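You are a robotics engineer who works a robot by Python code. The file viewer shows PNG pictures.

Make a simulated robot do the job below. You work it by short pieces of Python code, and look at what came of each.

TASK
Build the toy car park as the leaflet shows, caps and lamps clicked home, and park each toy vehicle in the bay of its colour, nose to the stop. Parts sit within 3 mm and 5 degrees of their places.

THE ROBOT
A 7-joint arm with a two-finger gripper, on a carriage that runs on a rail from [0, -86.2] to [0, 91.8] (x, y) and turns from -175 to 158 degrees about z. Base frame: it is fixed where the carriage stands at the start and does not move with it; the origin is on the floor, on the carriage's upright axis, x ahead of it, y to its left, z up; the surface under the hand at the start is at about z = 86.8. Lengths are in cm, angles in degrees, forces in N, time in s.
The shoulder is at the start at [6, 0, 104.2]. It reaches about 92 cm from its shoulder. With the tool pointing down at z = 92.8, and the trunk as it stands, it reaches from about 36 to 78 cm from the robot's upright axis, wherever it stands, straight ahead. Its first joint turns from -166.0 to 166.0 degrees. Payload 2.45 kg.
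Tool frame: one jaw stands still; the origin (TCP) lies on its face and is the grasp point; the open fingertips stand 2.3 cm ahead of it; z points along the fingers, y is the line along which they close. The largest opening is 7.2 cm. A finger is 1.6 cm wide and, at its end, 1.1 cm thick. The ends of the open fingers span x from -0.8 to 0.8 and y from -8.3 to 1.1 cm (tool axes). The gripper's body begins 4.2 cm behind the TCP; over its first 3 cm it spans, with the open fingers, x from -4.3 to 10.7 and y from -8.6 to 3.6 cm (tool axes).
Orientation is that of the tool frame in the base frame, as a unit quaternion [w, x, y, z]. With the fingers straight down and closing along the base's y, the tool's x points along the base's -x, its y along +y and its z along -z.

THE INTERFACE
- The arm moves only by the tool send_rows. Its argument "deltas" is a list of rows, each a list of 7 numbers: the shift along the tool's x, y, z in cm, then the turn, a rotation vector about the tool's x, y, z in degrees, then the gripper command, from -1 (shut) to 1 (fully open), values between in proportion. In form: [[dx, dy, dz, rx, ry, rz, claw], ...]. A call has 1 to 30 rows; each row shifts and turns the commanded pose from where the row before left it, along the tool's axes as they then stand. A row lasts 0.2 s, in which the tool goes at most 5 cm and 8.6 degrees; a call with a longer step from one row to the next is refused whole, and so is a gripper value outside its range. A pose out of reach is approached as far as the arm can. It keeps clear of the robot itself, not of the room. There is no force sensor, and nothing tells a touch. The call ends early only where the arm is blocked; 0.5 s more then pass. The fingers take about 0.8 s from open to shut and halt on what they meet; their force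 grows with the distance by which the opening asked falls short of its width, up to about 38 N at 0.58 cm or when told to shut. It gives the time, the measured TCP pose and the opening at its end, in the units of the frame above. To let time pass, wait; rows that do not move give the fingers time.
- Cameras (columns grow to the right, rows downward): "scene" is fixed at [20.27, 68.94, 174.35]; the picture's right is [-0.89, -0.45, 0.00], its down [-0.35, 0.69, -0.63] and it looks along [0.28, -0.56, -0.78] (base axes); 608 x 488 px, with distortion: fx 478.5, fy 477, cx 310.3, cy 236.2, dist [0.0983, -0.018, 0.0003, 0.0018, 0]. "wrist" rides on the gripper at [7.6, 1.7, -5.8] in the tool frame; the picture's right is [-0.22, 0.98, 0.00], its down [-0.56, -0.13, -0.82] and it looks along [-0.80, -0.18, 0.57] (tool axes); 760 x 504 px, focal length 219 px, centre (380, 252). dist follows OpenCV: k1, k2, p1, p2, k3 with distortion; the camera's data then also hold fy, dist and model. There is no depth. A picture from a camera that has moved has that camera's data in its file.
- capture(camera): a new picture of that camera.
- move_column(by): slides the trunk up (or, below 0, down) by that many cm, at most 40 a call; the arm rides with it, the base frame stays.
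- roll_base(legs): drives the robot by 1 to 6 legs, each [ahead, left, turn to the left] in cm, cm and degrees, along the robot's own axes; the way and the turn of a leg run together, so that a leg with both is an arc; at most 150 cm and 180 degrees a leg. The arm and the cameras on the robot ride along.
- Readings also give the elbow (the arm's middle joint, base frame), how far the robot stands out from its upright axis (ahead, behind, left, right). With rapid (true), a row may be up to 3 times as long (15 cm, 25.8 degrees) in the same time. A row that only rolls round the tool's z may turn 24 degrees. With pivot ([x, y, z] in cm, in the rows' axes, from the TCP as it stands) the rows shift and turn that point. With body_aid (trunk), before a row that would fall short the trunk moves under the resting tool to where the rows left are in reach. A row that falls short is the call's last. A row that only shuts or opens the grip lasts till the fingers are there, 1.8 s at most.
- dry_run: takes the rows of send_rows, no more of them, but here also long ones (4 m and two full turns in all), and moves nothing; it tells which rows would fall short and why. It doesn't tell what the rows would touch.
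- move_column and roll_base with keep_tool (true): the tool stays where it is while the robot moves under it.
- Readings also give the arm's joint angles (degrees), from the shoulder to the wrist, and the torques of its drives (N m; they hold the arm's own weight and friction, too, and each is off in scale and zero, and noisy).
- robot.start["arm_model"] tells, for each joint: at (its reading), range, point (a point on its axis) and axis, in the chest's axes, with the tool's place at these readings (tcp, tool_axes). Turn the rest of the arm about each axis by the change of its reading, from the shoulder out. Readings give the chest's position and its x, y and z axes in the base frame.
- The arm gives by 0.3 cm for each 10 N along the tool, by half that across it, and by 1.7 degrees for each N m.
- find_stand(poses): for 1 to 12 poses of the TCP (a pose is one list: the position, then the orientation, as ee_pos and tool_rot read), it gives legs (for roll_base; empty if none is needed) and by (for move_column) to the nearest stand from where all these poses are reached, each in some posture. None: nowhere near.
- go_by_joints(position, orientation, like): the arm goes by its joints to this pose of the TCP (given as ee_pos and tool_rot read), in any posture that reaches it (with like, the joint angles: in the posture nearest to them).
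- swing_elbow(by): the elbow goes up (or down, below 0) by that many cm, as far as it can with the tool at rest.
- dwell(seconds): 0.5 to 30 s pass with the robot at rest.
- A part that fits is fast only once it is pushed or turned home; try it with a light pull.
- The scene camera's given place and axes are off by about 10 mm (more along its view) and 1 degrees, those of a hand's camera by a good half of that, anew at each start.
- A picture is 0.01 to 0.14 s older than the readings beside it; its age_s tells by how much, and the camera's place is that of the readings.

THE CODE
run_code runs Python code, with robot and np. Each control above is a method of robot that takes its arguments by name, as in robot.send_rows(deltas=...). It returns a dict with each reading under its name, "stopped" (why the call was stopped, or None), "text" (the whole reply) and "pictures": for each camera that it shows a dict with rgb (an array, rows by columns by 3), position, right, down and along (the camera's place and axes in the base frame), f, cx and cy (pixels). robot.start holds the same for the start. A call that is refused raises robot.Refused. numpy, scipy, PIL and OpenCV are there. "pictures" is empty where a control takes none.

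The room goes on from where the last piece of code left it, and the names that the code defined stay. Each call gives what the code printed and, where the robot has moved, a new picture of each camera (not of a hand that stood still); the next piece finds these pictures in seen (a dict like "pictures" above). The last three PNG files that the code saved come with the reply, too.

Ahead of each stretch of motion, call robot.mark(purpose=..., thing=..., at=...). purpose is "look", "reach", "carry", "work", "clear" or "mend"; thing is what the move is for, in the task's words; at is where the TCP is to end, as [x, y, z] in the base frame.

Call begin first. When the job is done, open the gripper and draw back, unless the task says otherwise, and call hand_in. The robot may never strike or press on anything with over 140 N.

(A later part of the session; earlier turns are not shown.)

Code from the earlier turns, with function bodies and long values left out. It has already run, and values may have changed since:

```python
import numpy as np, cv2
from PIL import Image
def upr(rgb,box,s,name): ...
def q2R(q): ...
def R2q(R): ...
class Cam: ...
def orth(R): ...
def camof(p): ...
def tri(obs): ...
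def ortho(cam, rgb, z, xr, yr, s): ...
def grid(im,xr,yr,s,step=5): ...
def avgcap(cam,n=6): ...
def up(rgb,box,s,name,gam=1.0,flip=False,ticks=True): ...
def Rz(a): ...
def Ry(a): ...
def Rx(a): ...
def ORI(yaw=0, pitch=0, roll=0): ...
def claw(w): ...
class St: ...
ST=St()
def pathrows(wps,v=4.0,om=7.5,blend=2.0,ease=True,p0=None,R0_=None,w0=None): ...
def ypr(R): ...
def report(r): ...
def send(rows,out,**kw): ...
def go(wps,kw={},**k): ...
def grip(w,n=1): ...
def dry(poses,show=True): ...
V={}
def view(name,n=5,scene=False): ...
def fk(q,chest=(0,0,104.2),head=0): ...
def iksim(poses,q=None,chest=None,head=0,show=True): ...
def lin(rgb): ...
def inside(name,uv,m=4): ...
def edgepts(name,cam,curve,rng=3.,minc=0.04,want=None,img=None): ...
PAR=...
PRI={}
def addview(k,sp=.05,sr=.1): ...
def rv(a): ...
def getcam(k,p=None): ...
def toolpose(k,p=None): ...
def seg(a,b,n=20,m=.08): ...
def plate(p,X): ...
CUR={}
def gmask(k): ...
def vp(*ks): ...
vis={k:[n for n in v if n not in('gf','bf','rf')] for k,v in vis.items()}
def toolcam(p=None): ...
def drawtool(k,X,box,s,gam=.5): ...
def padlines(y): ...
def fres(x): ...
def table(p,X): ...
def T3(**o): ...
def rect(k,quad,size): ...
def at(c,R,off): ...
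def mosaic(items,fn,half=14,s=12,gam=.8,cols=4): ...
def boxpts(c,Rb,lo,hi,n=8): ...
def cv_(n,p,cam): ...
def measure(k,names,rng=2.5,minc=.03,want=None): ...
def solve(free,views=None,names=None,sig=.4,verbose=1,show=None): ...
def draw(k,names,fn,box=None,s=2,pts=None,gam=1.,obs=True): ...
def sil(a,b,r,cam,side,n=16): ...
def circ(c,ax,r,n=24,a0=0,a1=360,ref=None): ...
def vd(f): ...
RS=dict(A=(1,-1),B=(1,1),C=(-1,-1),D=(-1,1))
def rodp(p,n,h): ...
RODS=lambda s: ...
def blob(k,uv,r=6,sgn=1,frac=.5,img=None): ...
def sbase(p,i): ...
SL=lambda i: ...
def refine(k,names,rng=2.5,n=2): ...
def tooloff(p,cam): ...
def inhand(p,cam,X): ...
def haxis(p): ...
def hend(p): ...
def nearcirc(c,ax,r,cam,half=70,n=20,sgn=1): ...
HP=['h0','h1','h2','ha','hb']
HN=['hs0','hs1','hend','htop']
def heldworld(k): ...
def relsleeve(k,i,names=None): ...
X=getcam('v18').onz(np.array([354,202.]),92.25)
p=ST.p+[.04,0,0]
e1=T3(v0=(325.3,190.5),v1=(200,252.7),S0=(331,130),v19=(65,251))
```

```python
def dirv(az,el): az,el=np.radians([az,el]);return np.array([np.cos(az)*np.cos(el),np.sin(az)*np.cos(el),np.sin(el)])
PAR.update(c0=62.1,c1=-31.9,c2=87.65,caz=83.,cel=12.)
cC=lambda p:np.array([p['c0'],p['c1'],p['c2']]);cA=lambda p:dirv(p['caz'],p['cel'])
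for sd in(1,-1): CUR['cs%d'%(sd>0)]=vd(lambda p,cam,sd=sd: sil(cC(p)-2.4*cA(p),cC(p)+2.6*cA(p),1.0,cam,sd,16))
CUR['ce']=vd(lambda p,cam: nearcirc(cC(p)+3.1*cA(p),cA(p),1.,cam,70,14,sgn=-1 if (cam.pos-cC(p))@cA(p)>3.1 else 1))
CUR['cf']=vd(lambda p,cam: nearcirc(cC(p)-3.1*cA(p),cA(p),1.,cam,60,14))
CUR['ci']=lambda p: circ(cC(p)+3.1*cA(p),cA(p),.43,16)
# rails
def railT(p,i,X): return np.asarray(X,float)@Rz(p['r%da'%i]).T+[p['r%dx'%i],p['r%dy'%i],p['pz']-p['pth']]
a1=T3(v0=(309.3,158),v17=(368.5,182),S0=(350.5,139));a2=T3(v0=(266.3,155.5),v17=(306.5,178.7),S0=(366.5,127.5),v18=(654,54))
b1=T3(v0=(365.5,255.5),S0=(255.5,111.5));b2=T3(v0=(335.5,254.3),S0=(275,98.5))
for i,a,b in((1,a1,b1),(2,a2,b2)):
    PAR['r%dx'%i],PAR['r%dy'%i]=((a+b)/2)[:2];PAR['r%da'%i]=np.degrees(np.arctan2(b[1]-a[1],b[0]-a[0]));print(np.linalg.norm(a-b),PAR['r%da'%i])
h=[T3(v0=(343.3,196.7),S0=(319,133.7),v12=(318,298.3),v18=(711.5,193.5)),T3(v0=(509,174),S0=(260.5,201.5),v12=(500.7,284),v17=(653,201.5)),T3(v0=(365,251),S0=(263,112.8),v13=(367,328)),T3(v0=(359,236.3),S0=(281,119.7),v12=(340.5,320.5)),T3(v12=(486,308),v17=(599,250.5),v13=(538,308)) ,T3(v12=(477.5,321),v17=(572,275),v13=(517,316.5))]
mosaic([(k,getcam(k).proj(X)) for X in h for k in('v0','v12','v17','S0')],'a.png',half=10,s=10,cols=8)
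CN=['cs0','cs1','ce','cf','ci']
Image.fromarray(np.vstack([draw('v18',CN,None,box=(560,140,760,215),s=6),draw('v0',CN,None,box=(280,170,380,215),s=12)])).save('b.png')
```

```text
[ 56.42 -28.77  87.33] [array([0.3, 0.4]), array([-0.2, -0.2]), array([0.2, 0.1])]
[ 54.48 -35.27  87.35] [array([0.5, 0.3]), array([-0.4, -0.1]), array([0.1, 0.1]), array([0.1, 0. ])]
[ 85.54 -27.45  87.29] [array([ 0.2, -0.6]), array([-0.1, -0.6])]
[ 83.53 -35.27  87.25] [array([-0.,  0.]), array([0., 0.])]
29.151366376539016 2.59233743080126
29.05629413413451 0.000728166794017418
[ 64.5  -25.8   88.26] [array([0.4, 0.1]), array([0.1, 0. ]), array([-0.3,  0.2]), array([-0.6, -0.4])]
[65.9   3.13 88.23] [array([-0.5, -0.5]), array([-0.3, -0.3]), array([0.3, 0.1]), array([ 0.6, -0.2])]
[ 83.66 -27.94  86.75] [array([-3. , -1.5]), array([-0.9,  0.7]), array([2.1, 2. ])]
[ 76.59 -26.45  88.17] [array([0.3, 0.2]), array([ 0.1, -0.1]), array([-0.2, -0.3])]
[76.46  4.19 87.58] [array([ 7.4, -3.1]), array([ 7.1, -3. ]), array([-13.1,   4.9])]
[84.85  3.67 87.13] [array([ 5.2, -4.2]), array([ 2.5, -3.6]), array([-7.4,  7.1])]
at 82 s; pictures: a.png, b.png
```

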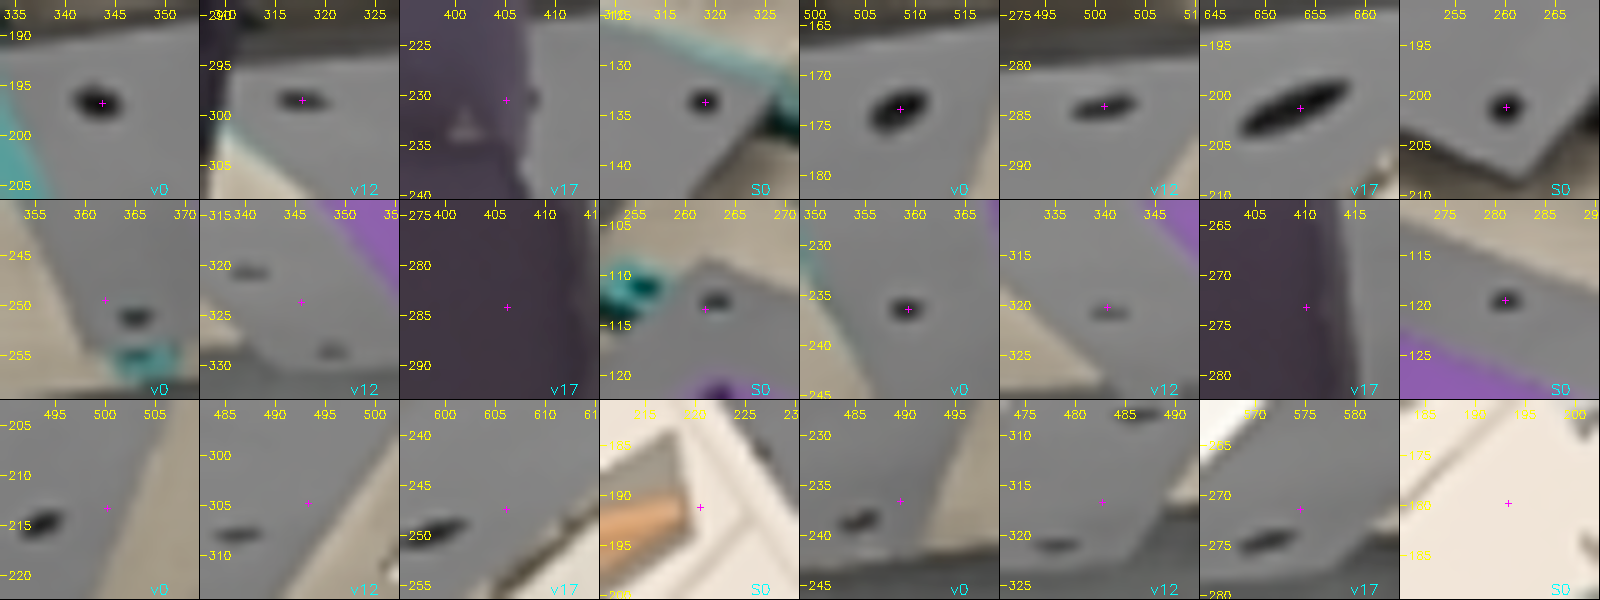

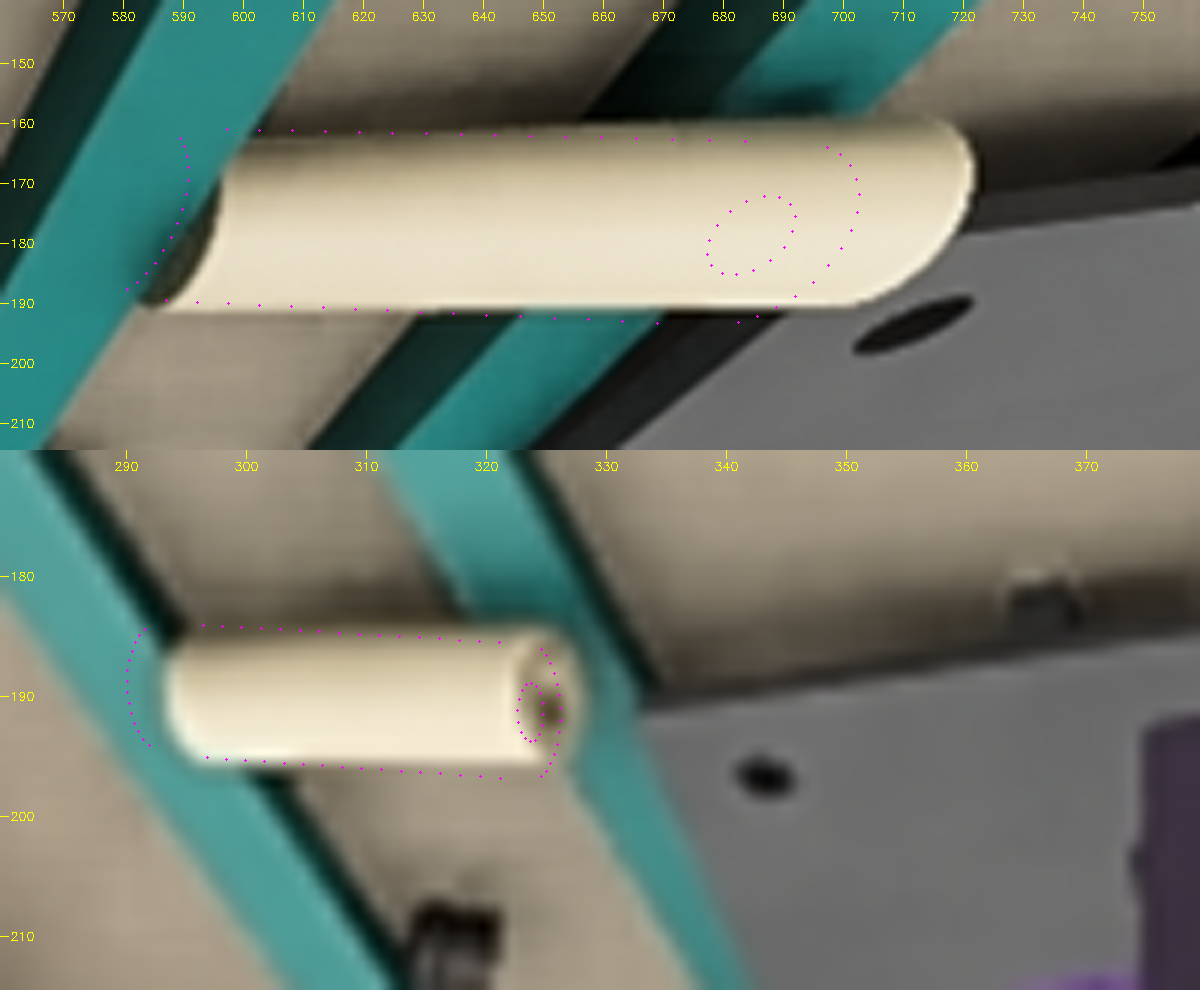

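```python
PAR.update(c0=61.95,c1=-31.4,c2=87.95,caz=88.,cel=17.)
CP=['c0','c1','c2','caz','cel']
PRI.pop('c0',None)
for rng in(5,3,2,2):
    measure('v18',['cs0','cs1','ce'],rng,.05);measure('v0',['cs0','cs1','cf'],min(rng,3),.05);measure('v17',['cs0','cs1','cf'],min(rng,3),.05);measure('v1',['cs0','cs1','cf','ci'],min(rng,2),.05);measure('S0',['cs0','cs1','cf'],min(rng,2),.05);measure('v19',['ci'],min(rng,3),.02)
    solve(CP+vp('v18'),names=CN,verbose=2*(rng==2),show=CP)
Image.fromarray(np.vstack([draw('v18',CN,None,box=(560,140,760,215),s=6),draw('v0',CN,None,box=(280,170,380,215),s=12),draw('v1',CN,None,box=(140,235,240,270),s=12)])).save('b.png')
print(cC(PAR)+3.1*cA(PAR),cC(PAR)-3.1*cA(PAR))
```

```text
c0=62.15(0.02) c1=-31.35(0.02) c2=87.73(0.02) caz=90.13(0.25) cel=14.70(0.27)
  v18 cs0:0.2/15 cs1:-0.1/16 ce:-0.0/14
  v0 cs0:-0.2/16 cs1:0.5/16 cf:-0.2/14
  v17 cs0:-0.5/10 cs1:0.2/10 cf:0.0/14
  v1 cs0:-0.6/4 cs1:-0.1/16 cf:0.0/13 ci:0.3/16
  S0 cs0:-0.5/16 cs1:0.0/14 cf:0.3/14
  v19 ci:-0.2/15
c0=62.16(0.02) c1=-31.36(0.02) c2=87.73(0.02) caz=90.11(0.25) cel=14.68(0.27)
  v18 cs0:0.2/15 cs1:-0.1/16 ce:-0.0/14
  v0 cs0:-0.2/16 cs1:0.5/16 cf:-0.2/14
  v17 cs0:-0.5/10 cs1:0.2/10 cf:0.0/14
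  v1 cs0:-0.6/4 cs1:-0.1/16 cf:0.0/13 ci:0.3/16
  S0 cs0:-0.5/16 cs1:0.0/14 cf:0.3/14
  v19 ci:-0.2/16
[ 62.15 -28.36  88.51] [ 62.16 -34.35  86.94]
at 82 s; pictures: b.png
```

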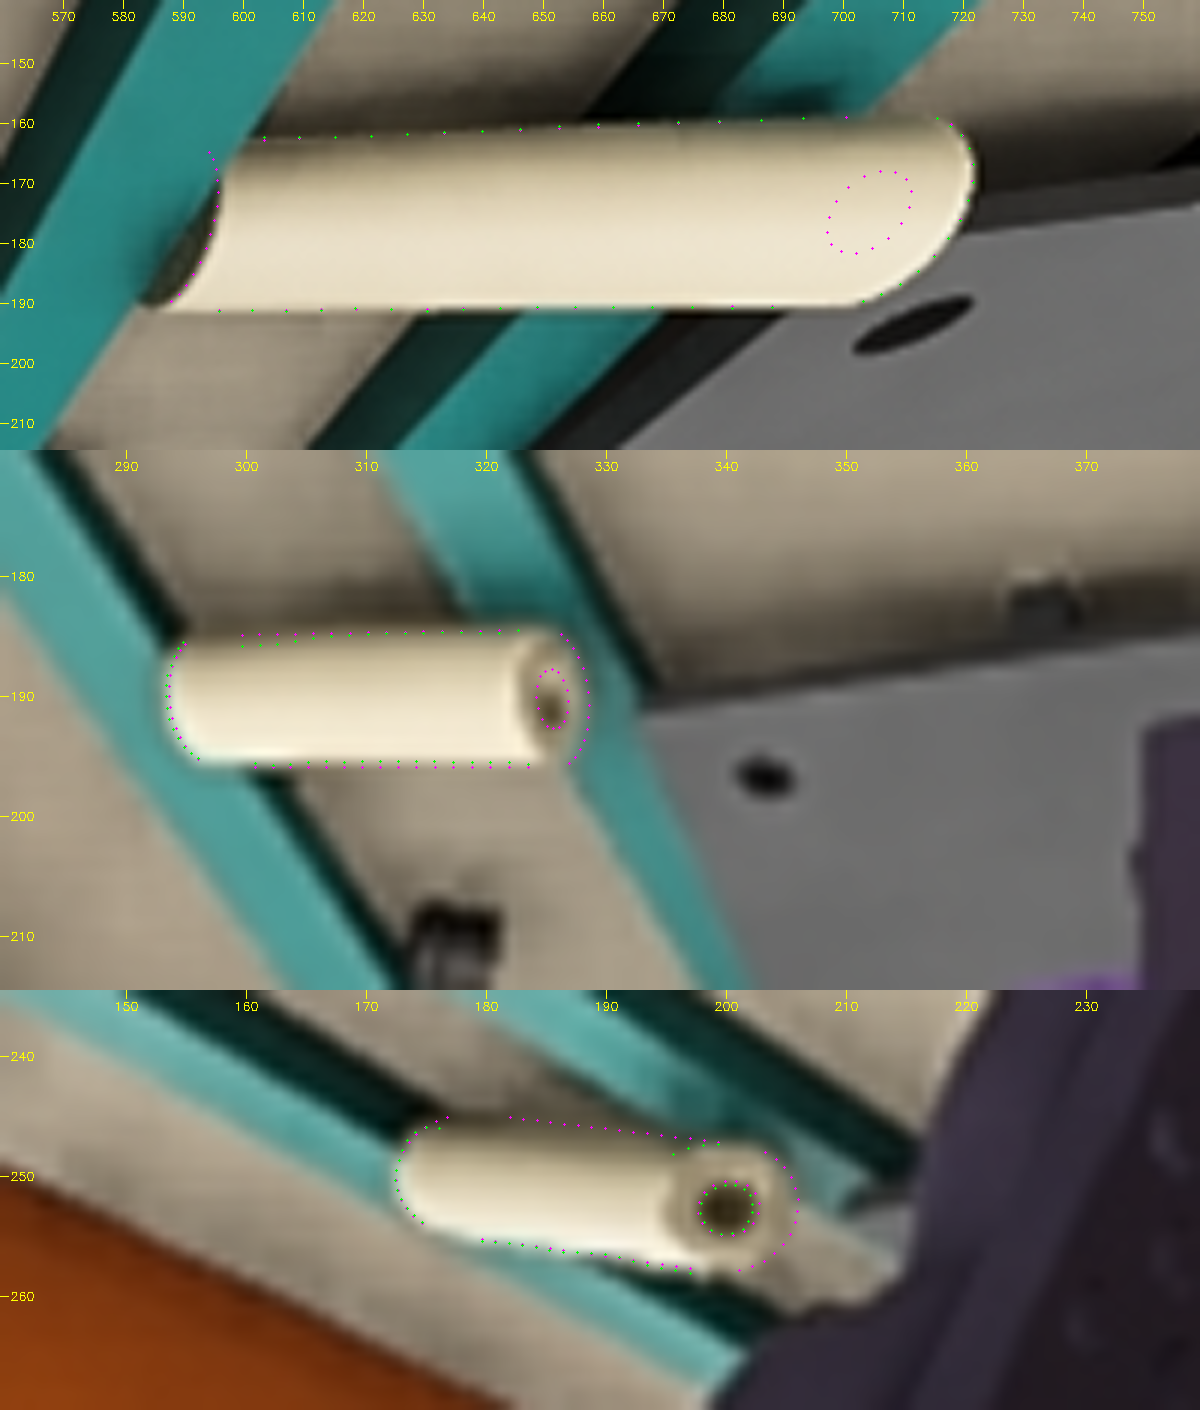

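```python
R4=ORI(90,-37);G=cC(PAR)+0.9*cA(PAR)+[0,0,.03];print(G)
T4=at(G,R4,[0,1.0,-1.15]);print(T4)
iksim([((57,0,102),ORI(45,-15)),(at(T4,R4,[0,.4,-8]),R4),(T4,R4),(T4+[0,0,8],R4),((52.55,-7,101),ORI(90,38)),((52.55,-7,91.7),ORI(90,38))])
robot.mark(purpose='reach',thing='leaning pillar',at=list(T4))
go([((55,12,102),ORI(18,-8)),((59.5,-16,100.5),ORI(80,-33)),(at(T4,R4,[0,.45,-8]),R4,3.0),(at(T4,R4,[0,.45,-4]),R4,3.0,2)]);view('v21');addview('v21',.08,.12)
draw('v21',CN+['pf','pr','tr'],'a.png',box=(130,0,630,330),s=3)
```

```text
[ 62.15 -30.48  87.98]
[ 61.15 -29.79  88.9 ]
[ 57.   0. 102.] [ 45. -15.   0.] q [  6.  35.  14.  92. -41.  79. -52.] elb [ 32.  -2. 135.] err 0.0 
[ 60.75 -24.98  95.29] [ 90. -37.   0.] q [ 17.  45.   4.  91. -71.  57. -80.] elb [ 36.  -9. 130.] err 0.0 
[ 61.15 -29.79  88.9 ] [ 90. -37.   0.] q [ 20.  53.   2.  88. -73.  51. -76.] elb [ 39. -12. 126.] err 0.0 
[ 61.15 -29.79  96.9 ] [ 90. -37.   0.] q [ 22.  45.   4.  86. -69.  57. -87.] elb [ 35. -11. 130.] err 0.0 
[ 52.55  -7.   101.  ] [90. 38.  0.] q [  55.   43.   51.  105.  -10.   63. -123.] elb [ 25. -22. 132.] err 0.0 
[52.55 -7.   91.7 ] [90. 38.  0.] q [  52.   52.   46.  107.  -10.   51. -122.] elb [ 29. -25. 127.] err 0.0 
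t 86.4 ee [ 60.33 -27.38  92.19] err [-0.37  0.01  0.09] rerr [-0.1  -0.03 -0.08] w 2.96 stop None
   q [18.5, 47.9, 2.7, 91.2, -72.2, 53.2, -76.7] tq [-0.53, -25.09, -0.59, -6.39, -0.51, -0.05, 0.07] chest [0.05, 0.04, 104.26]
at 86 s; pictures: scene, wrist, a.png
```

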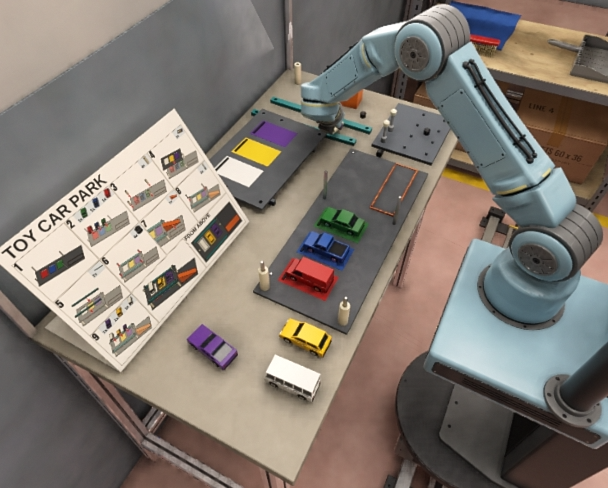

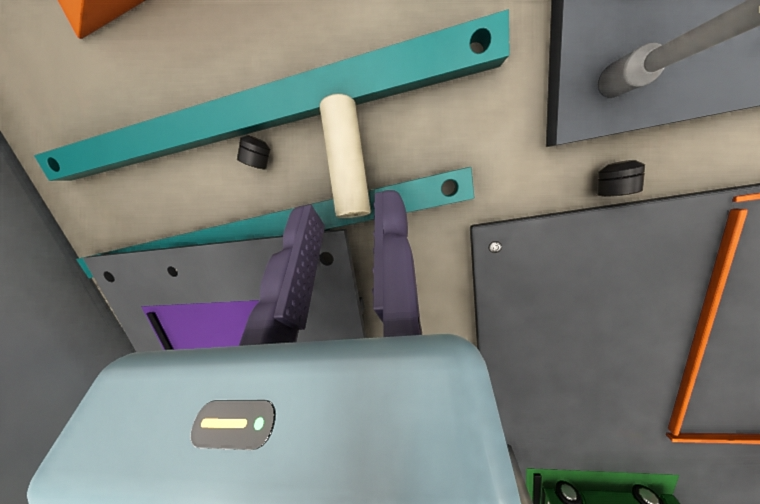

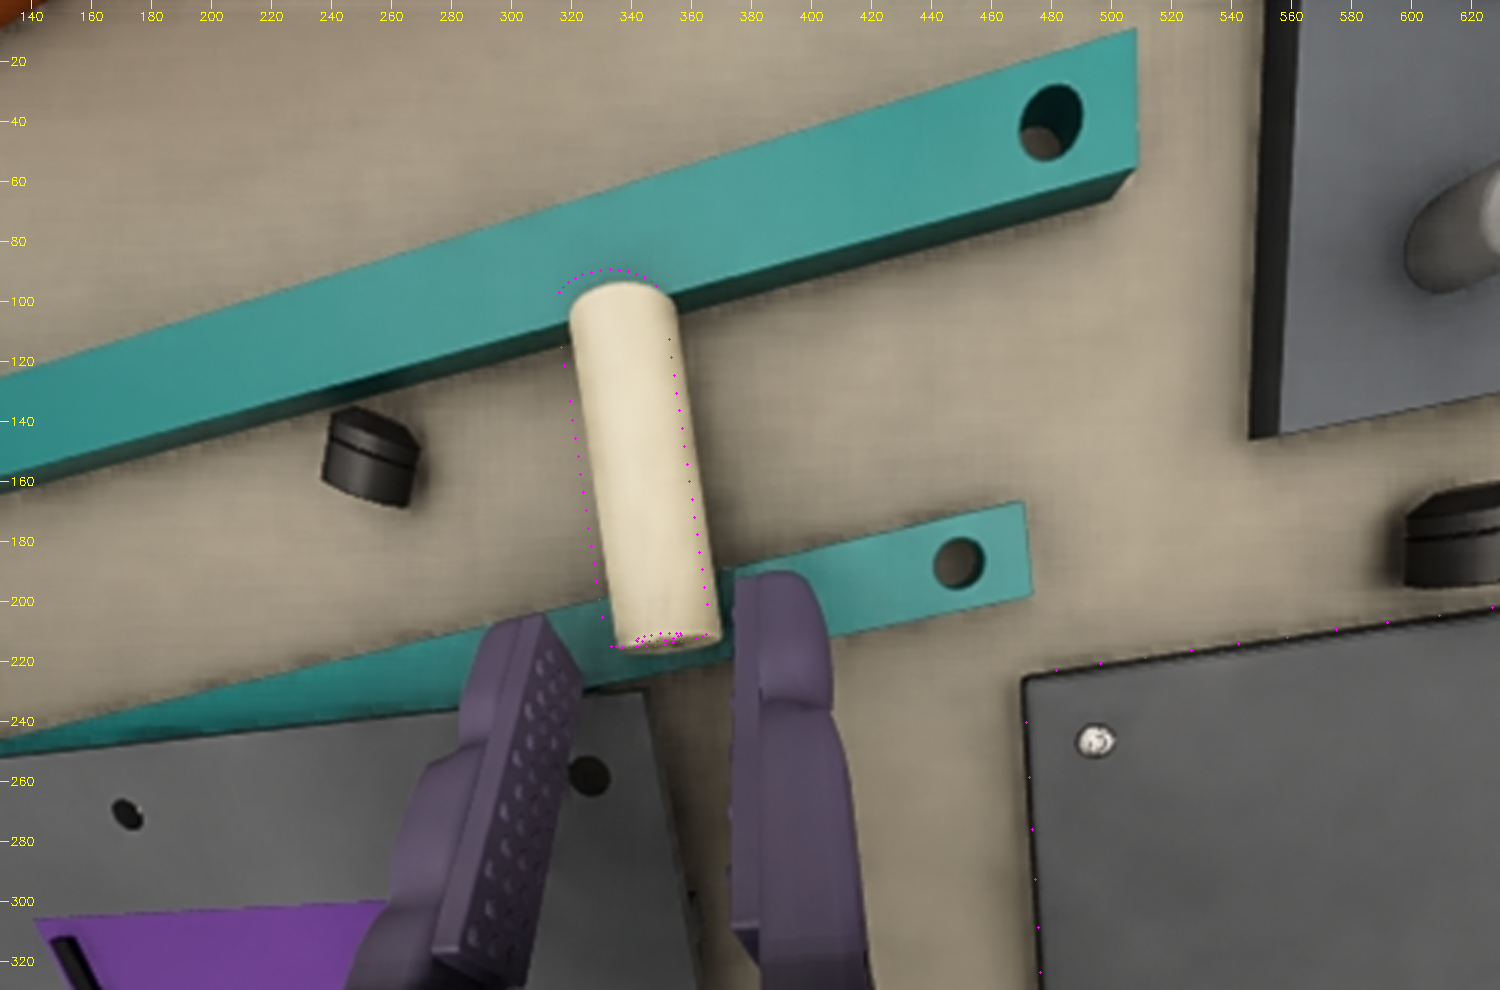

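```python
PAR.update(rH=1.22,rW=1.0,rE=1.3,rho=.45)
for i in(1,2):
    for e,sx in(('n',-1),('f',1)):
        CUR['r%dh%s'%(i,e)]=lambda p,i=i,sx=sx: circ(railT(p,i,[14.5*sx,0,p['rH']]),[0,0,1],p['rho'],20)
        CUR['r%de%s'%(i,e)]=lambda p,i=i,sx=sx: railT(p,i,seg([sx*(14.5+p['rE']),-p['rW'],p['rH']],[sx*(14.5+p['rE']),p['rW'],p['rH']],8,.15))
    for e,sy in(('l',1),('r',-1)):
        CUR['r%dt%s'%(i,e)]=lambda p,i=i,sy=sy: railT(p,i,seg([-15.5,sy*p['rW'],p['rH']],[15.5,sy*p['rW'],p['rH']],40,0))
        CUR['r%db%s'%(i,e)]=lambda p,i=i,sy=sy: railT(p,i,seg([-15.5,sy*p['rW'],0],[15.5,sy*p['rW'],0],40,0))
RL=['r1x','r1y','r1a','r2x','r2y','r2a','rH','rW','rE','rho']
rvis={'v21':['r1hn','r2hn','r2hf','r1en','r2en','r2ef','r2tr','r2tl','r2bl','r1tr'],'v18':['r2hn','r2tl','r2tr','r2br','r1tl','r1tr','r1br','r2en'],'v0':['r1hn','r2hn','r2tr','r2tl','r1tr'],'v17':['r1hn','r2hn','r2tr','r2tl'],'S0':['r2tr','r2tl','r2bl']}
PAR['c0']-=.15;PAR['c1']+=.1
for rng in(4,2.5,2):
    for k in rvis: measure(k,rvis[k],rng if k in('v21','v18') else 1.5,.04)
    measure('v21',['cs0','cs1','cf'],rng,.04);measure('v21',['gr','gf','tr'],2.5);measure('v18',['tr'],3)
    solve(RL+CP+vp('v21','v18'),names=set(sum(rvis.values(),[])+CN+['gr','gf','tr']),verbose=2*(rng==2))
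tp,tR=toolpose('v21');print(tp,tp-ST.p)
draw('v21',rvis['v21']+CN,'a.png',box=(20,0,540,280),s=3)
```

```text
r1x=70.98(0.01) r1y=-28.19(0.01) r1a=2.53(0.05) r2x=69.04(0.01) r2y=-35.30(0.01) r2a=0.24(0.03) rH=1.14(0.01) rW=0.89(0.00) rE=1.29(0.01) rho=0.48(0.00) c0=62.16(0.01) c1=-31.35(0.01) c2=87.69(0.01) caz=90.07(0.18) cel=14.66(0.26) v21_0=0.17(0.01) v21_1=-0.15(0.02) v21_2=0.07(0.01) v21_3=-0.09(0.05) v21_4=0.01(0.04) v21_5=-0.04(0.03) v18_0=0.11(0.03) v18_1=-0.09(0.03) v18_2=-0.08(0.02) v18_3=-0.07(0.07) v18_4=0.00(0.06) v18_5=0.13(0.05)
  v0 gr:0.1/9 tr:-0.0/21 cs0:-0.3/16 cs1:0.3/16 cf:-0.3/14 r1hn:0.5/20 r2hn:0.4/20 r2tr:-0.0/39 r2tl:-0.0/34 r1tr:-0.1/37
  v1 gr:-0.0/13 cs0:-0.8/4 cs1:-0.3/16 cf:-0.1/13 ci:0.3/16
  v2 gr:0.0/9
  S0 gr:-0.0/14 tr:-0.1/24 cs0:-0.6/16 cs1:-0.0/14 cf:0.2/14 r2tr:0.1/38 r2tl:0.1/37 r2bl:-0.1/36
  v4 gf:0.0/14 gr:-0.1/11
  v5 gr:-0.1/12 gf:0.1/14
  p1 gf:-0.0/14 gr:-0.0/6
  v12 gr:0.0/14
  v13 gr:0.1/14
  v14 gr:0.1/5
  v15 gr:-0.1/10
  v17 gf:-0.2/9 gr:-0.2/3 tr:0.1/12 cs0:-0.7/10 cs1:0.0/10 cf:-0.0/14 r1hn:0.3/20 r2hn:0.3/20 r2tr:0.2/33 r2tl:0.2/27
  v18 cs0:0.1/15 cs1:-0.1/16 ce:-0.1/14 r2hn:-0.0/20 r2tl:-0.2/38 r2tr:-0.1/40 r2br:0.1/40 r1tl:0.1/20 r1tr:-0.1/32 r1br:0.2/35 r2en:-0.0/8 tr:-0.1/10
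  v19 ci:-0.2/16
  v21 r1hn:-0.2/20 r2hn:-0.2/20 r2hf:0.2/20 r1en:0.1/8 r2en:-0.1/8 r2tl:-0.1/36 r2bl:0.0/37 r1tr:-0.0/31 cs0:-0.0/12 cs1:0.2/16 cf:0.2/14 gr:0.0/14 gf:0.0/7 r2ef:0.0/8 r2tr:-0.1/40
[ 60.39 -27.38  92.04] [-0.32  0.01 -0.06]
at 86 s; pictures: a.png
```

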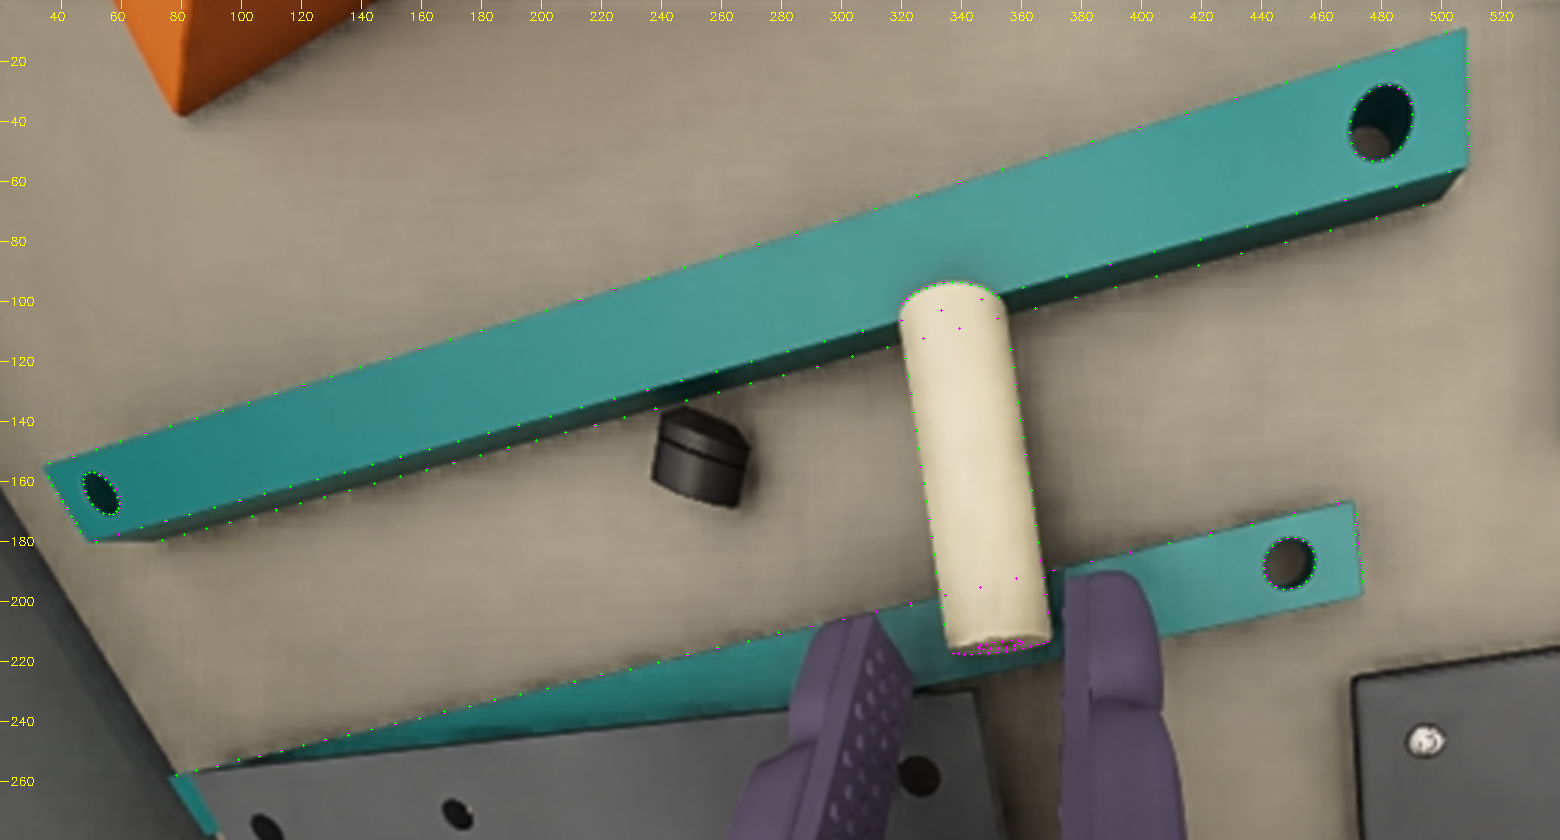

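```python
G=cC(PAR)+0.9*cA(PAR)+[0,0,.05];T4=at(G,R4,[0,1.03,-1.15])+[.28,0,.04]
go([(at(T4,R4,[0,.3,-1]),R4,2.8,1.8),(T4,R4,2.5,.8)])
grip(1.4);view('g6');addview('g6',.08,.12)
PAR.update(hp=np.degrees(np.arccos((-cA(PAR))@R4[:,2])),ha=0,hb=0);tp,tR=toolpose('g6')
PAR['h0'],PAR['h1'],PAR['h2']=tR.T@(cC(PAR)-3.1*cA(PAR)-tp);print(PAR['hp'],hend(PAR));PAR['h1']=-.88
PRI['h2']=(PAR['h2'],.2);PRI['ha']=(0,1);PRI['hb']=(0,1)
draw('g6',HN,'a.png',box=(280,80,440,280),s=6,obs=False)
```

```text
t 88.0 ee [ 61.19 -29.7   88.83] err [-0.22  0.08 -0.1 ] rerr [-0.2   0.08 -0.03] w 2.53 stop None
   q [20.9, 52.8, 3.5, 87.3, -74.2, 51.9, -76.0] tq [0.09, -26.3, -0.32, -6.66, -0.36, 0.05, 0.04] chest [0.06, 0.03, 104.32]
t 88.6 ee [ 61.19 -29.7   88.83] err [-0.22  0.08 -0.1 ] rerr [-0.2   0.08 -0.03] w 1.79 stop None
   q [20.9, 52.8, 3.5, 87.3, -74.2, 51.9, -76.0] tq [-0.04, -26.48, -0.26, -6.67, -0.41, 0.06, 0.05] chest [0.05, 0.04, 104.32]
38.3372139397245 [ 2.6  -1.05  4.24]
at 89 s; pictures: scene, wrist, a.png
```

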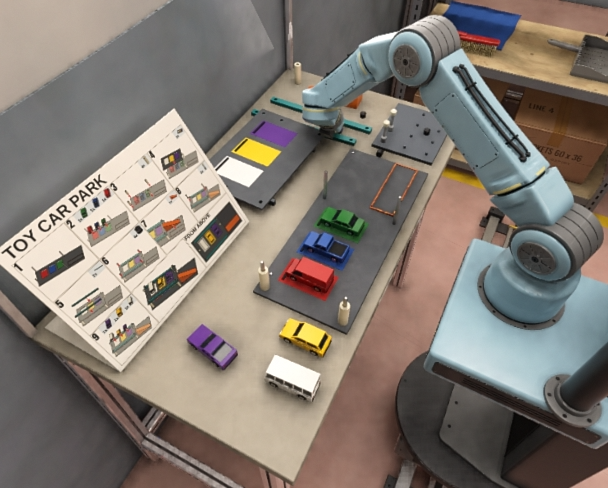

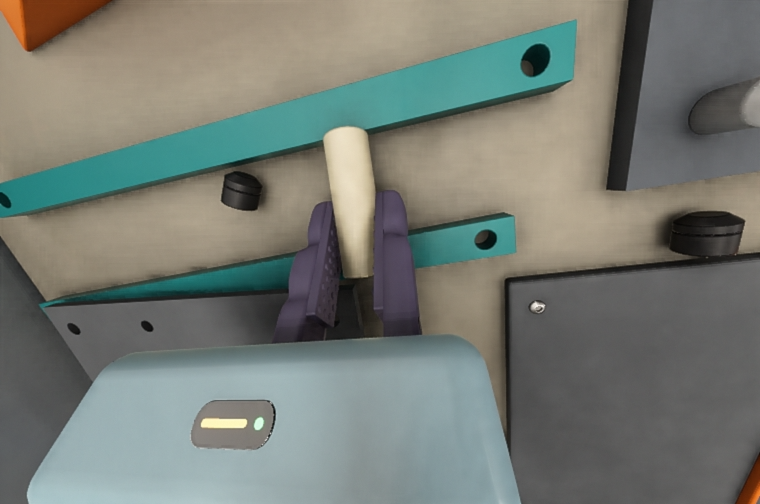

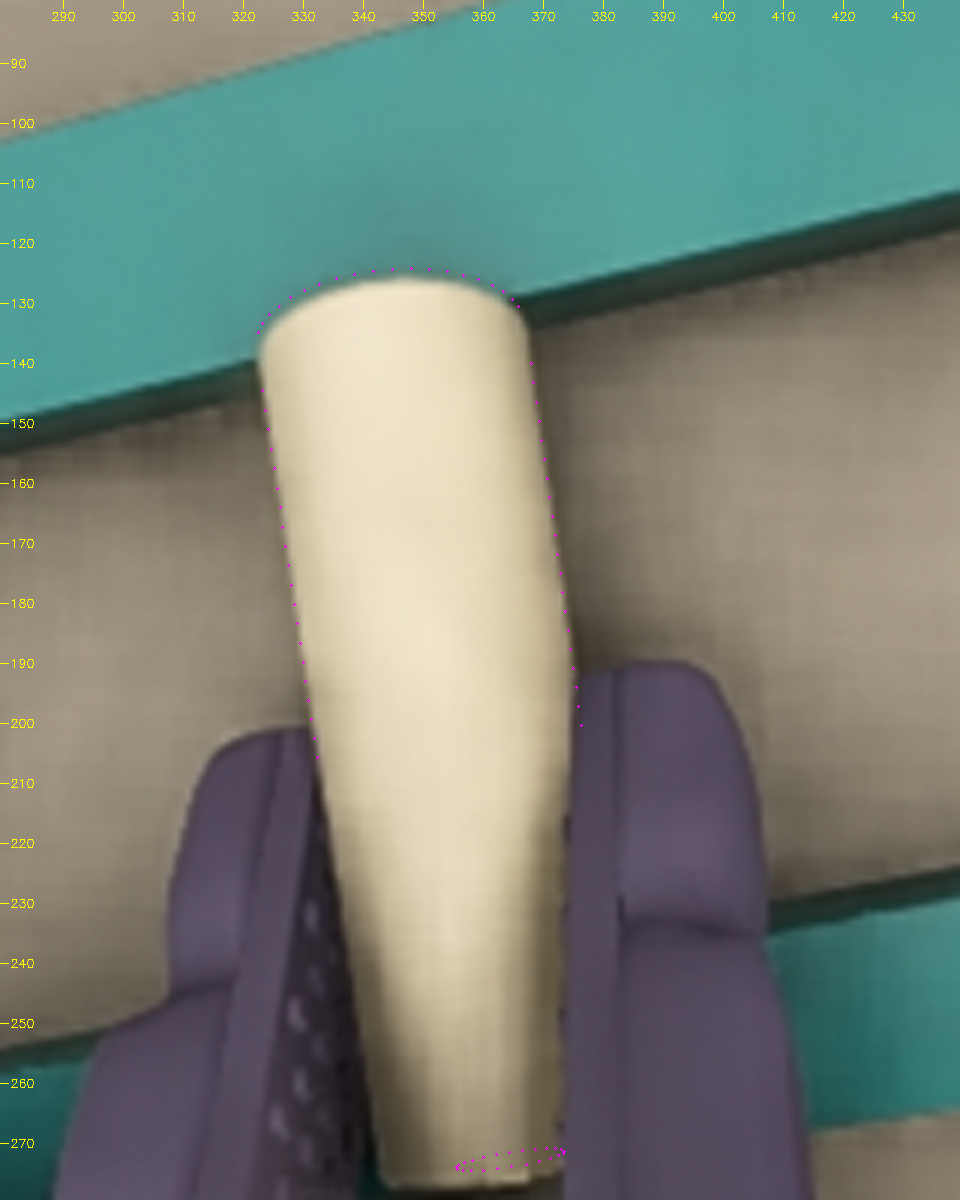

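```python
refine('g6',['r1hn','r2hn','r1en','r2en','r2tr','r2tl','r2bl','r1tr'],4,3)
tp,tR=toolpose('g6');e=tR.T@(cC(PAR)-3.1*cA(PAR)-tp);ax=tR.T@(-cA(PAR));print(e,np.degrees(np.arctan2(ax[0],ax[2])))
PAR['hp']=np.degrees(np.arctan2(ax[0],ax[2]));PRI['h0']=(e[0],.04);PRI['h2']=(e[2],.04);PRI['ha']=(0,.5);PRI['hb']=(0,.4);PAR['h0']=e[0];PAR['h2']=e[2]
CUR['htopo']=vd(lambda p,cam: nearcirc(inhand(p,cam,hend(p)-p['sL']*haxis(p)),tooloff(p,cam)[1]@haxis(p),p['hr'],cam,30,10))
HN2=['hs0','hs1','hend','htopo']
for _ in range(2):
    measure('g6',HN2,(3,2)[_]);solve(HP,views=['g6'],names=HN2,verbose=2*_)
def tcp_for(R,endpos): return np.array(endpos,float)-R@hend(PAR)
a=haxis(PAR);pt=np.degrees(np.arctan2(a[0],a[2]));R4p=ORI(90,pt);print(pt,R4p@a)
rA=rodp(PAR,'A',8.9)
robot.mark(purpose='carry',thing='leaning pillar',at=list(tcp_for(R4p,rA-[0,0,8.9])))
p=ST.p.copy()
go([(p+[0,.3,3],None,None,1.5),(p+[-1,3,11],ORI(90,-15)),(tcp_for(R4p,rA+[.6,-2,3.5]),R4p),(tcp_for(R4p,rA+[.2,0,2.2]),R4p),(tcp_for(R4p,rA+[.2,0,.9]),R4p,None,1.2)]);view('v22',scene=True);addview('v22',.08,.12)
draw('v22',HN2+RODS('A')+['pf','gr','gf'],'a.png',box=(150,0,600,330),s=3)
```

```text
g6_0=0.14(0.01) g6_1=-0.00(0.02) g6_2=0.04(0.01) g6_3=-0.25(0.09) g6_4=0.02(0.06) g6_5=0.13(0.02)
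g6 TCP [ 61.26 -29.75  88.74] -cmd [-0.15  0.04 -0.19] rot [-0.46  0.08 -0.05]
[ 2.54 -0.91  4.25] 37.87999494798913
h0=2.51(0.01) h1=-0.90(0.01) h2=4.27(0.01) ha=0.15(0.35) hb=0.09(0.37)
  g6 hs0:-0.1/14 hs1:0.0/17 hend:-0.0/20 htopo:0.1/6
37.974504588298274 [ 0.  0. -1.]
t 92.2 ee [ 52.65  -6.83 101.52] err [-0.11  0.03  0.01] rerr [ 0.07  0.16 -0.2 ] w 1.77 stop None
   q [54.0, 41.2, 48.5, 104.3, -7.9, 63.6, -124.5] tq [-0.31, -20.0, 5.19, -6.0, 0.5, 0.15, -0.12] chest [0.06, 0.03, 104.32]
at 92 s; pictures: scene, wrist, a.png
```

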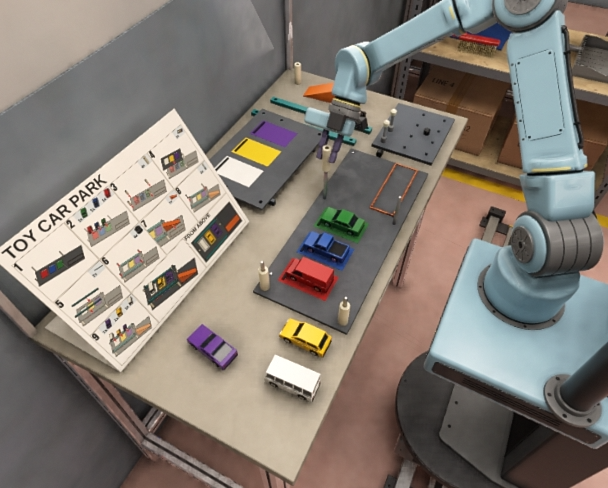

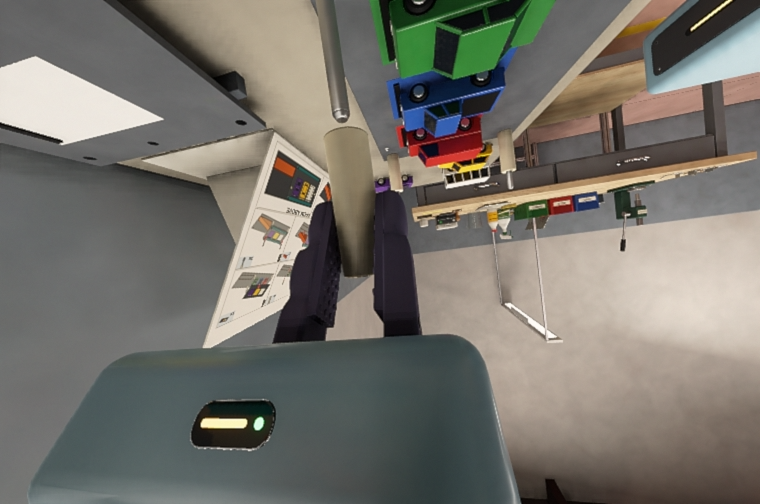

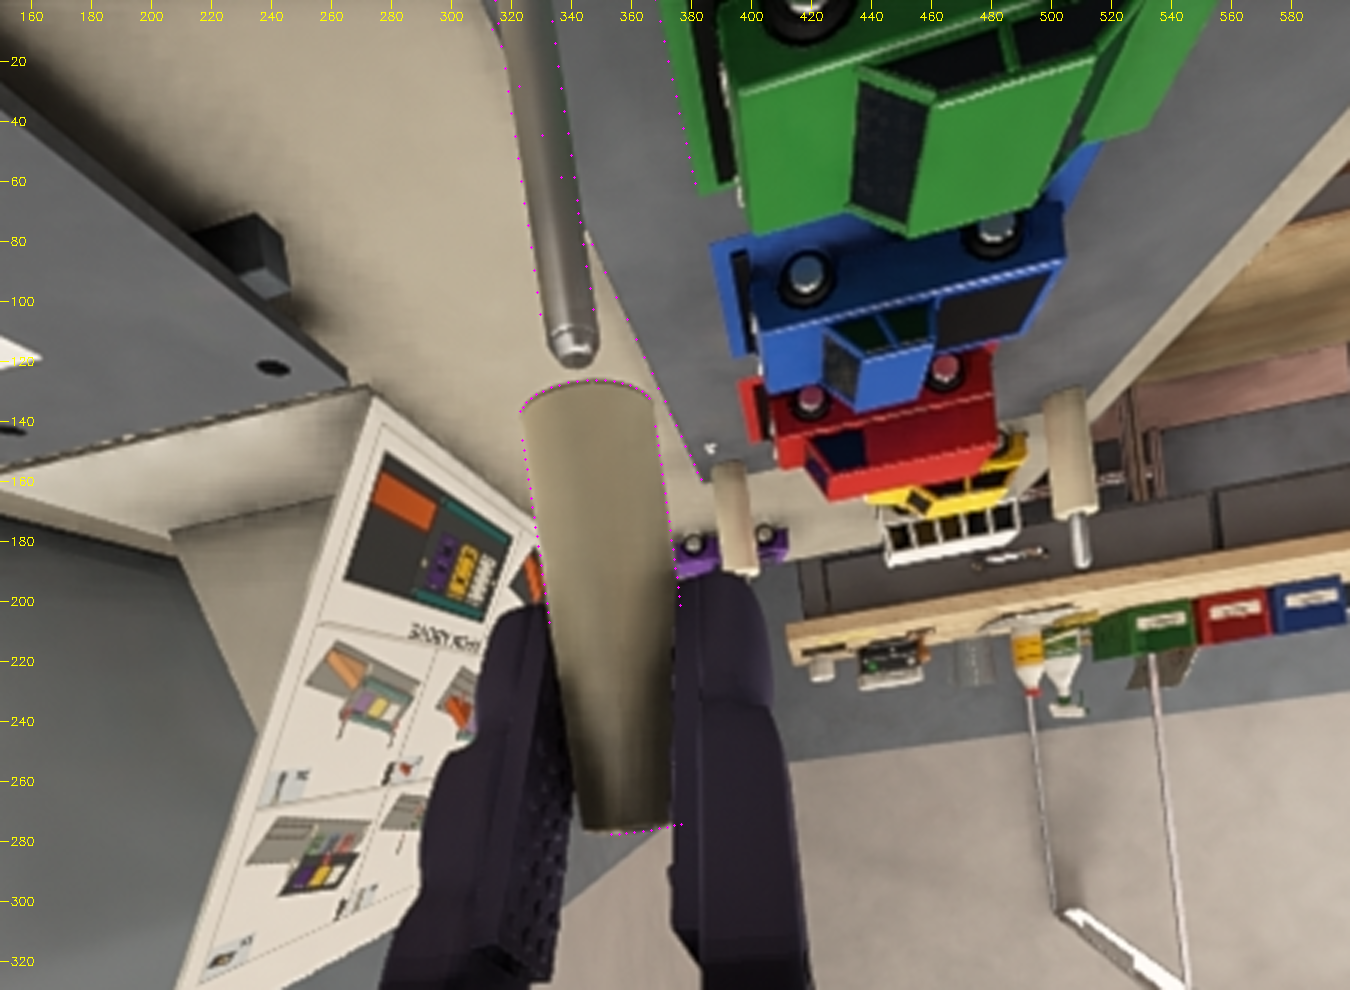

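```python
PAR.update(rt=.25)
for n in RS:
    CUR['tip'+n]=vd(lambda p,cam,n=n: nearcirc(rodp(p,n,p['rh']),[0,0,1],p['rt'],cam,80,12,sgn=-1))
    for sd in(1,-1):
        CUR['pil%s%d'%(n,sd>0)]=vd(lambda p,cam,n=n,sd=sd: sil(rodp(p,n,.8),rodp(p,n,5.7),1.0,cam,sd,16))
        CUR['up%s%d'%(n,sd>0)]=vd(lambda p,cam,n=n,sd=sd: sil(rodp(p,n,6.9),rodp(p,n,8.3),p['rr'],cam,sd,8))
PIL=lambda s:['pil%s%d'%(n,i) for n in s for i in(0,1)]
refine('v9',['rf','rl','rn','plb','pn']+RODS('BD'),4,3)
for _ in range(2):
    measure('v9',['tipB'],3);measure('v12',['tipC'],3);measure('v1',['tipC'],2);measure('v13',['tipC'],3)
    solve(['rt','rh'],names=['tipB','tipC'],verbose=2*_)
refine('v22',RODS('A')+PIL('BD')+['pf','gf','pn','tipA','tn'],3,3)
for _ in range(2):
    measure('v22',HN2,2);solve(HP,views=['v22'],names=HN2,verbose=2*_)
print(heldworld('v22'),rodp(PAR,'A',PAR['rh']))
Image.fromarray(np.hstack([draw('v22',HN2+vis['v22'],None,box=(300,70,400,170),s=8),draw('v9',['tipB']+RODS('B'),None,box=(560,110,660,210),s=8)])).save('a.png')
```

```text
v9_0=0.03(0.01) v9_1=0.06(0.01) v9_2=-0.09(0.03) v9_3=-0.14(0.06) v9_4=-0.02(0.06) v9_5=0.09(0.03)
v9 TCP [51.2  29.04 93.55] -cmd [-0.2   0.12 -0.05] rot [-0.08 -0.07  0.15]
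rt=0.26(0.00) rh=8.92(0.01)
  v9 tipB:0.1/12
  v12 tipC:0.0/11
  v1 tipC:-0.2/11
  v13 tipC:-1.4/11
v22_0=0.07(0.02) v22_1=-0.02(0.03) v22_2=0.01(0.02) v22_3=0.11(0.06) v22_4=0.14(0.06) v22_5=0.07(0.03)
v22 TCP [ 52.55  -6.84 101.48] -cmd [-0.21  0.02 -0.03] rot [ 0.1   0.23 -0.21]
h0=2.52(0.01) h1=-0.89(0.01) h2=4.27(0.01) ha=-0.12(0.38) hb=0.08(0.37)
  v22 hs0:-0.0/12 hs1:0.1/16 hend:0.0/20 htopo:0.1/7
(array([53.43, -6.19, 96.56]), array([-0.01,  0.  , -1.  ])) [53.46 -6.21 95.73]
at 92 s; pictures: a.png
```

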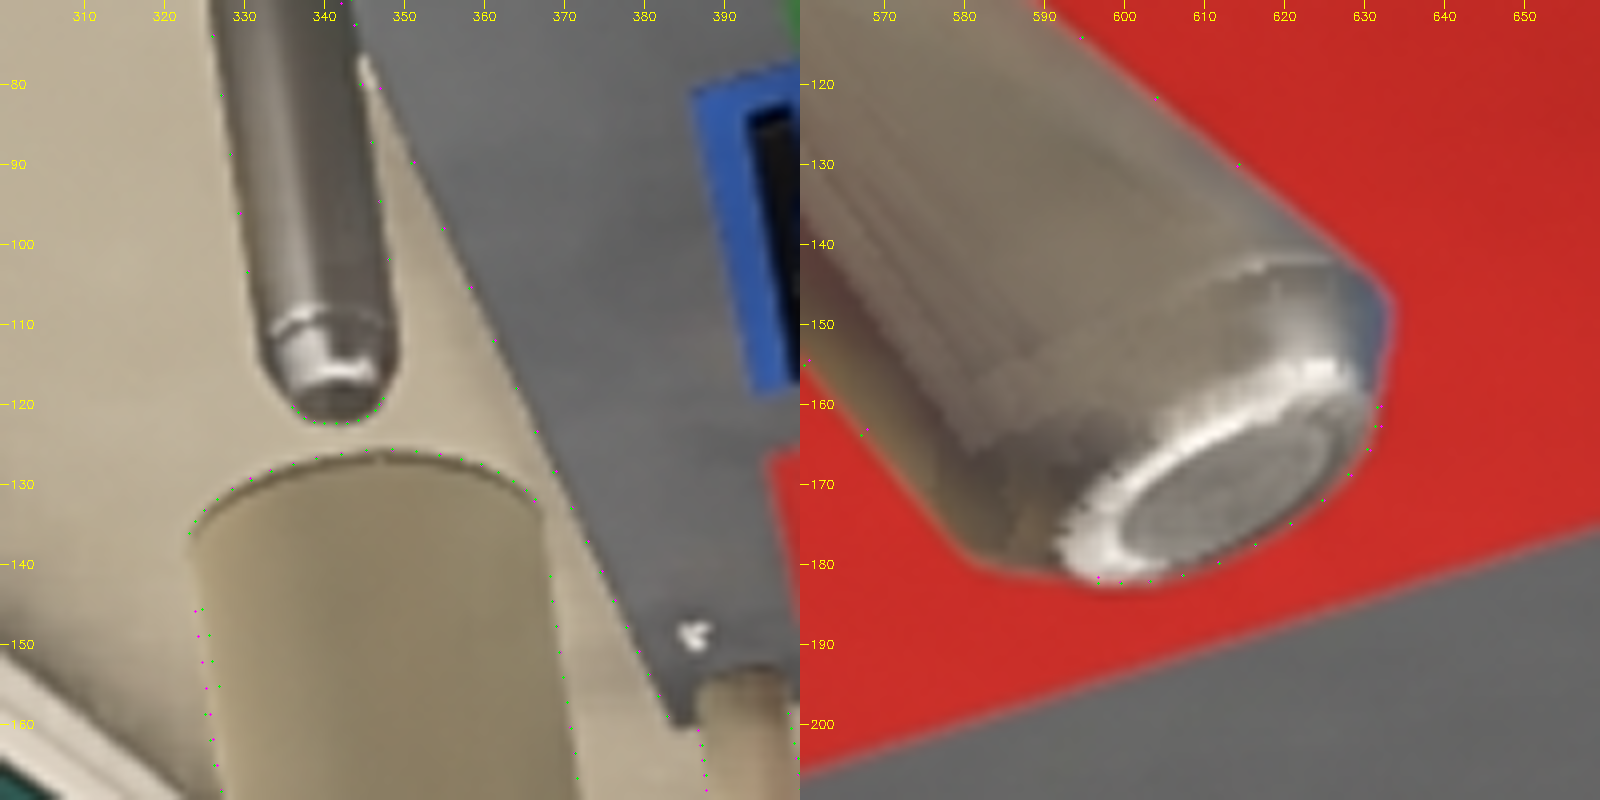

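```python
p=ST.p+[.03,-.02,0]
go([(p+[0,0,-1.8],None,None,.7),(p+[0,0,-8.6],None,None,2.2),(p+[0,0,-9.72],None,None,.8)]);view('p4',3)
robot.mark(purpose='clear',thing='pillar',at=list(ST.p+[-.3,-5,9]))
grip(2.9);p=ST.p.copy()
go([(p+[-.3,-.3,.4],None,None,1),(p+[-.3,-4,5],None,3.0,2.5),(p+[0,-7,10],ORI(82,38))]);view('v23',3)
print(robot.find_stand(poses=[[82.5,-46.3,92,*R2q(ORI(0,33))],[79,-46.3,100,*R2q(ORI(0,33))],[35.45,-5.3,92,*R2q(ORI(45,33))],[35.45,-5.3,102,*R2q(ORI(45,33))]])['text'])
```

```text
t 94.5 ee [52.53 -6.9  91.72] err [-0.26 -0.02 -0.07] rerr [-0.    0.08 -0.23] w 1.77 stop None
   q [51.2, 50.9, 44.0, 107.2, -8.2, 50.6, -123.5] tq [-0.18, -21.22, 5.83, -4.24, 0.43, 0.17, -0.13] chest [0.05, 0.04, 104.32]
t 95.1 ee [52.52 -6.9  91.71] err [-0.27 -0.02 -0.08] rerr [-0.    0.08 -0.23] w 2.87 stop None
   q [51.2, 50.9, 44.0, 107.2, -8.2, 50.6, -123.5] tq [-0.18, -21.37, 5.64, -4.53, 0.42, 0.21, -0.13] chest [0.05, 0.04, 104.32]
t 97.0 ee [ 52.48 -13.75 101.79] err [-0.31  0.13 -0.  ] rerr [ 0.12 -0.06 -0.07] w 2.94 stop None
   q [60.1, 41.8, 46.9, 101.1, -8.3, 65.9, -125.3] tq [-0.75, -19.58, 4.64, -6.28, 0.5, 0.26, -0.14] chest [0.05, 0.04, 104.32]
legs: [[-0.01, -37.51, 0.0]]
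by: 0.0
at 97 s; pictures: scene, wrist
```

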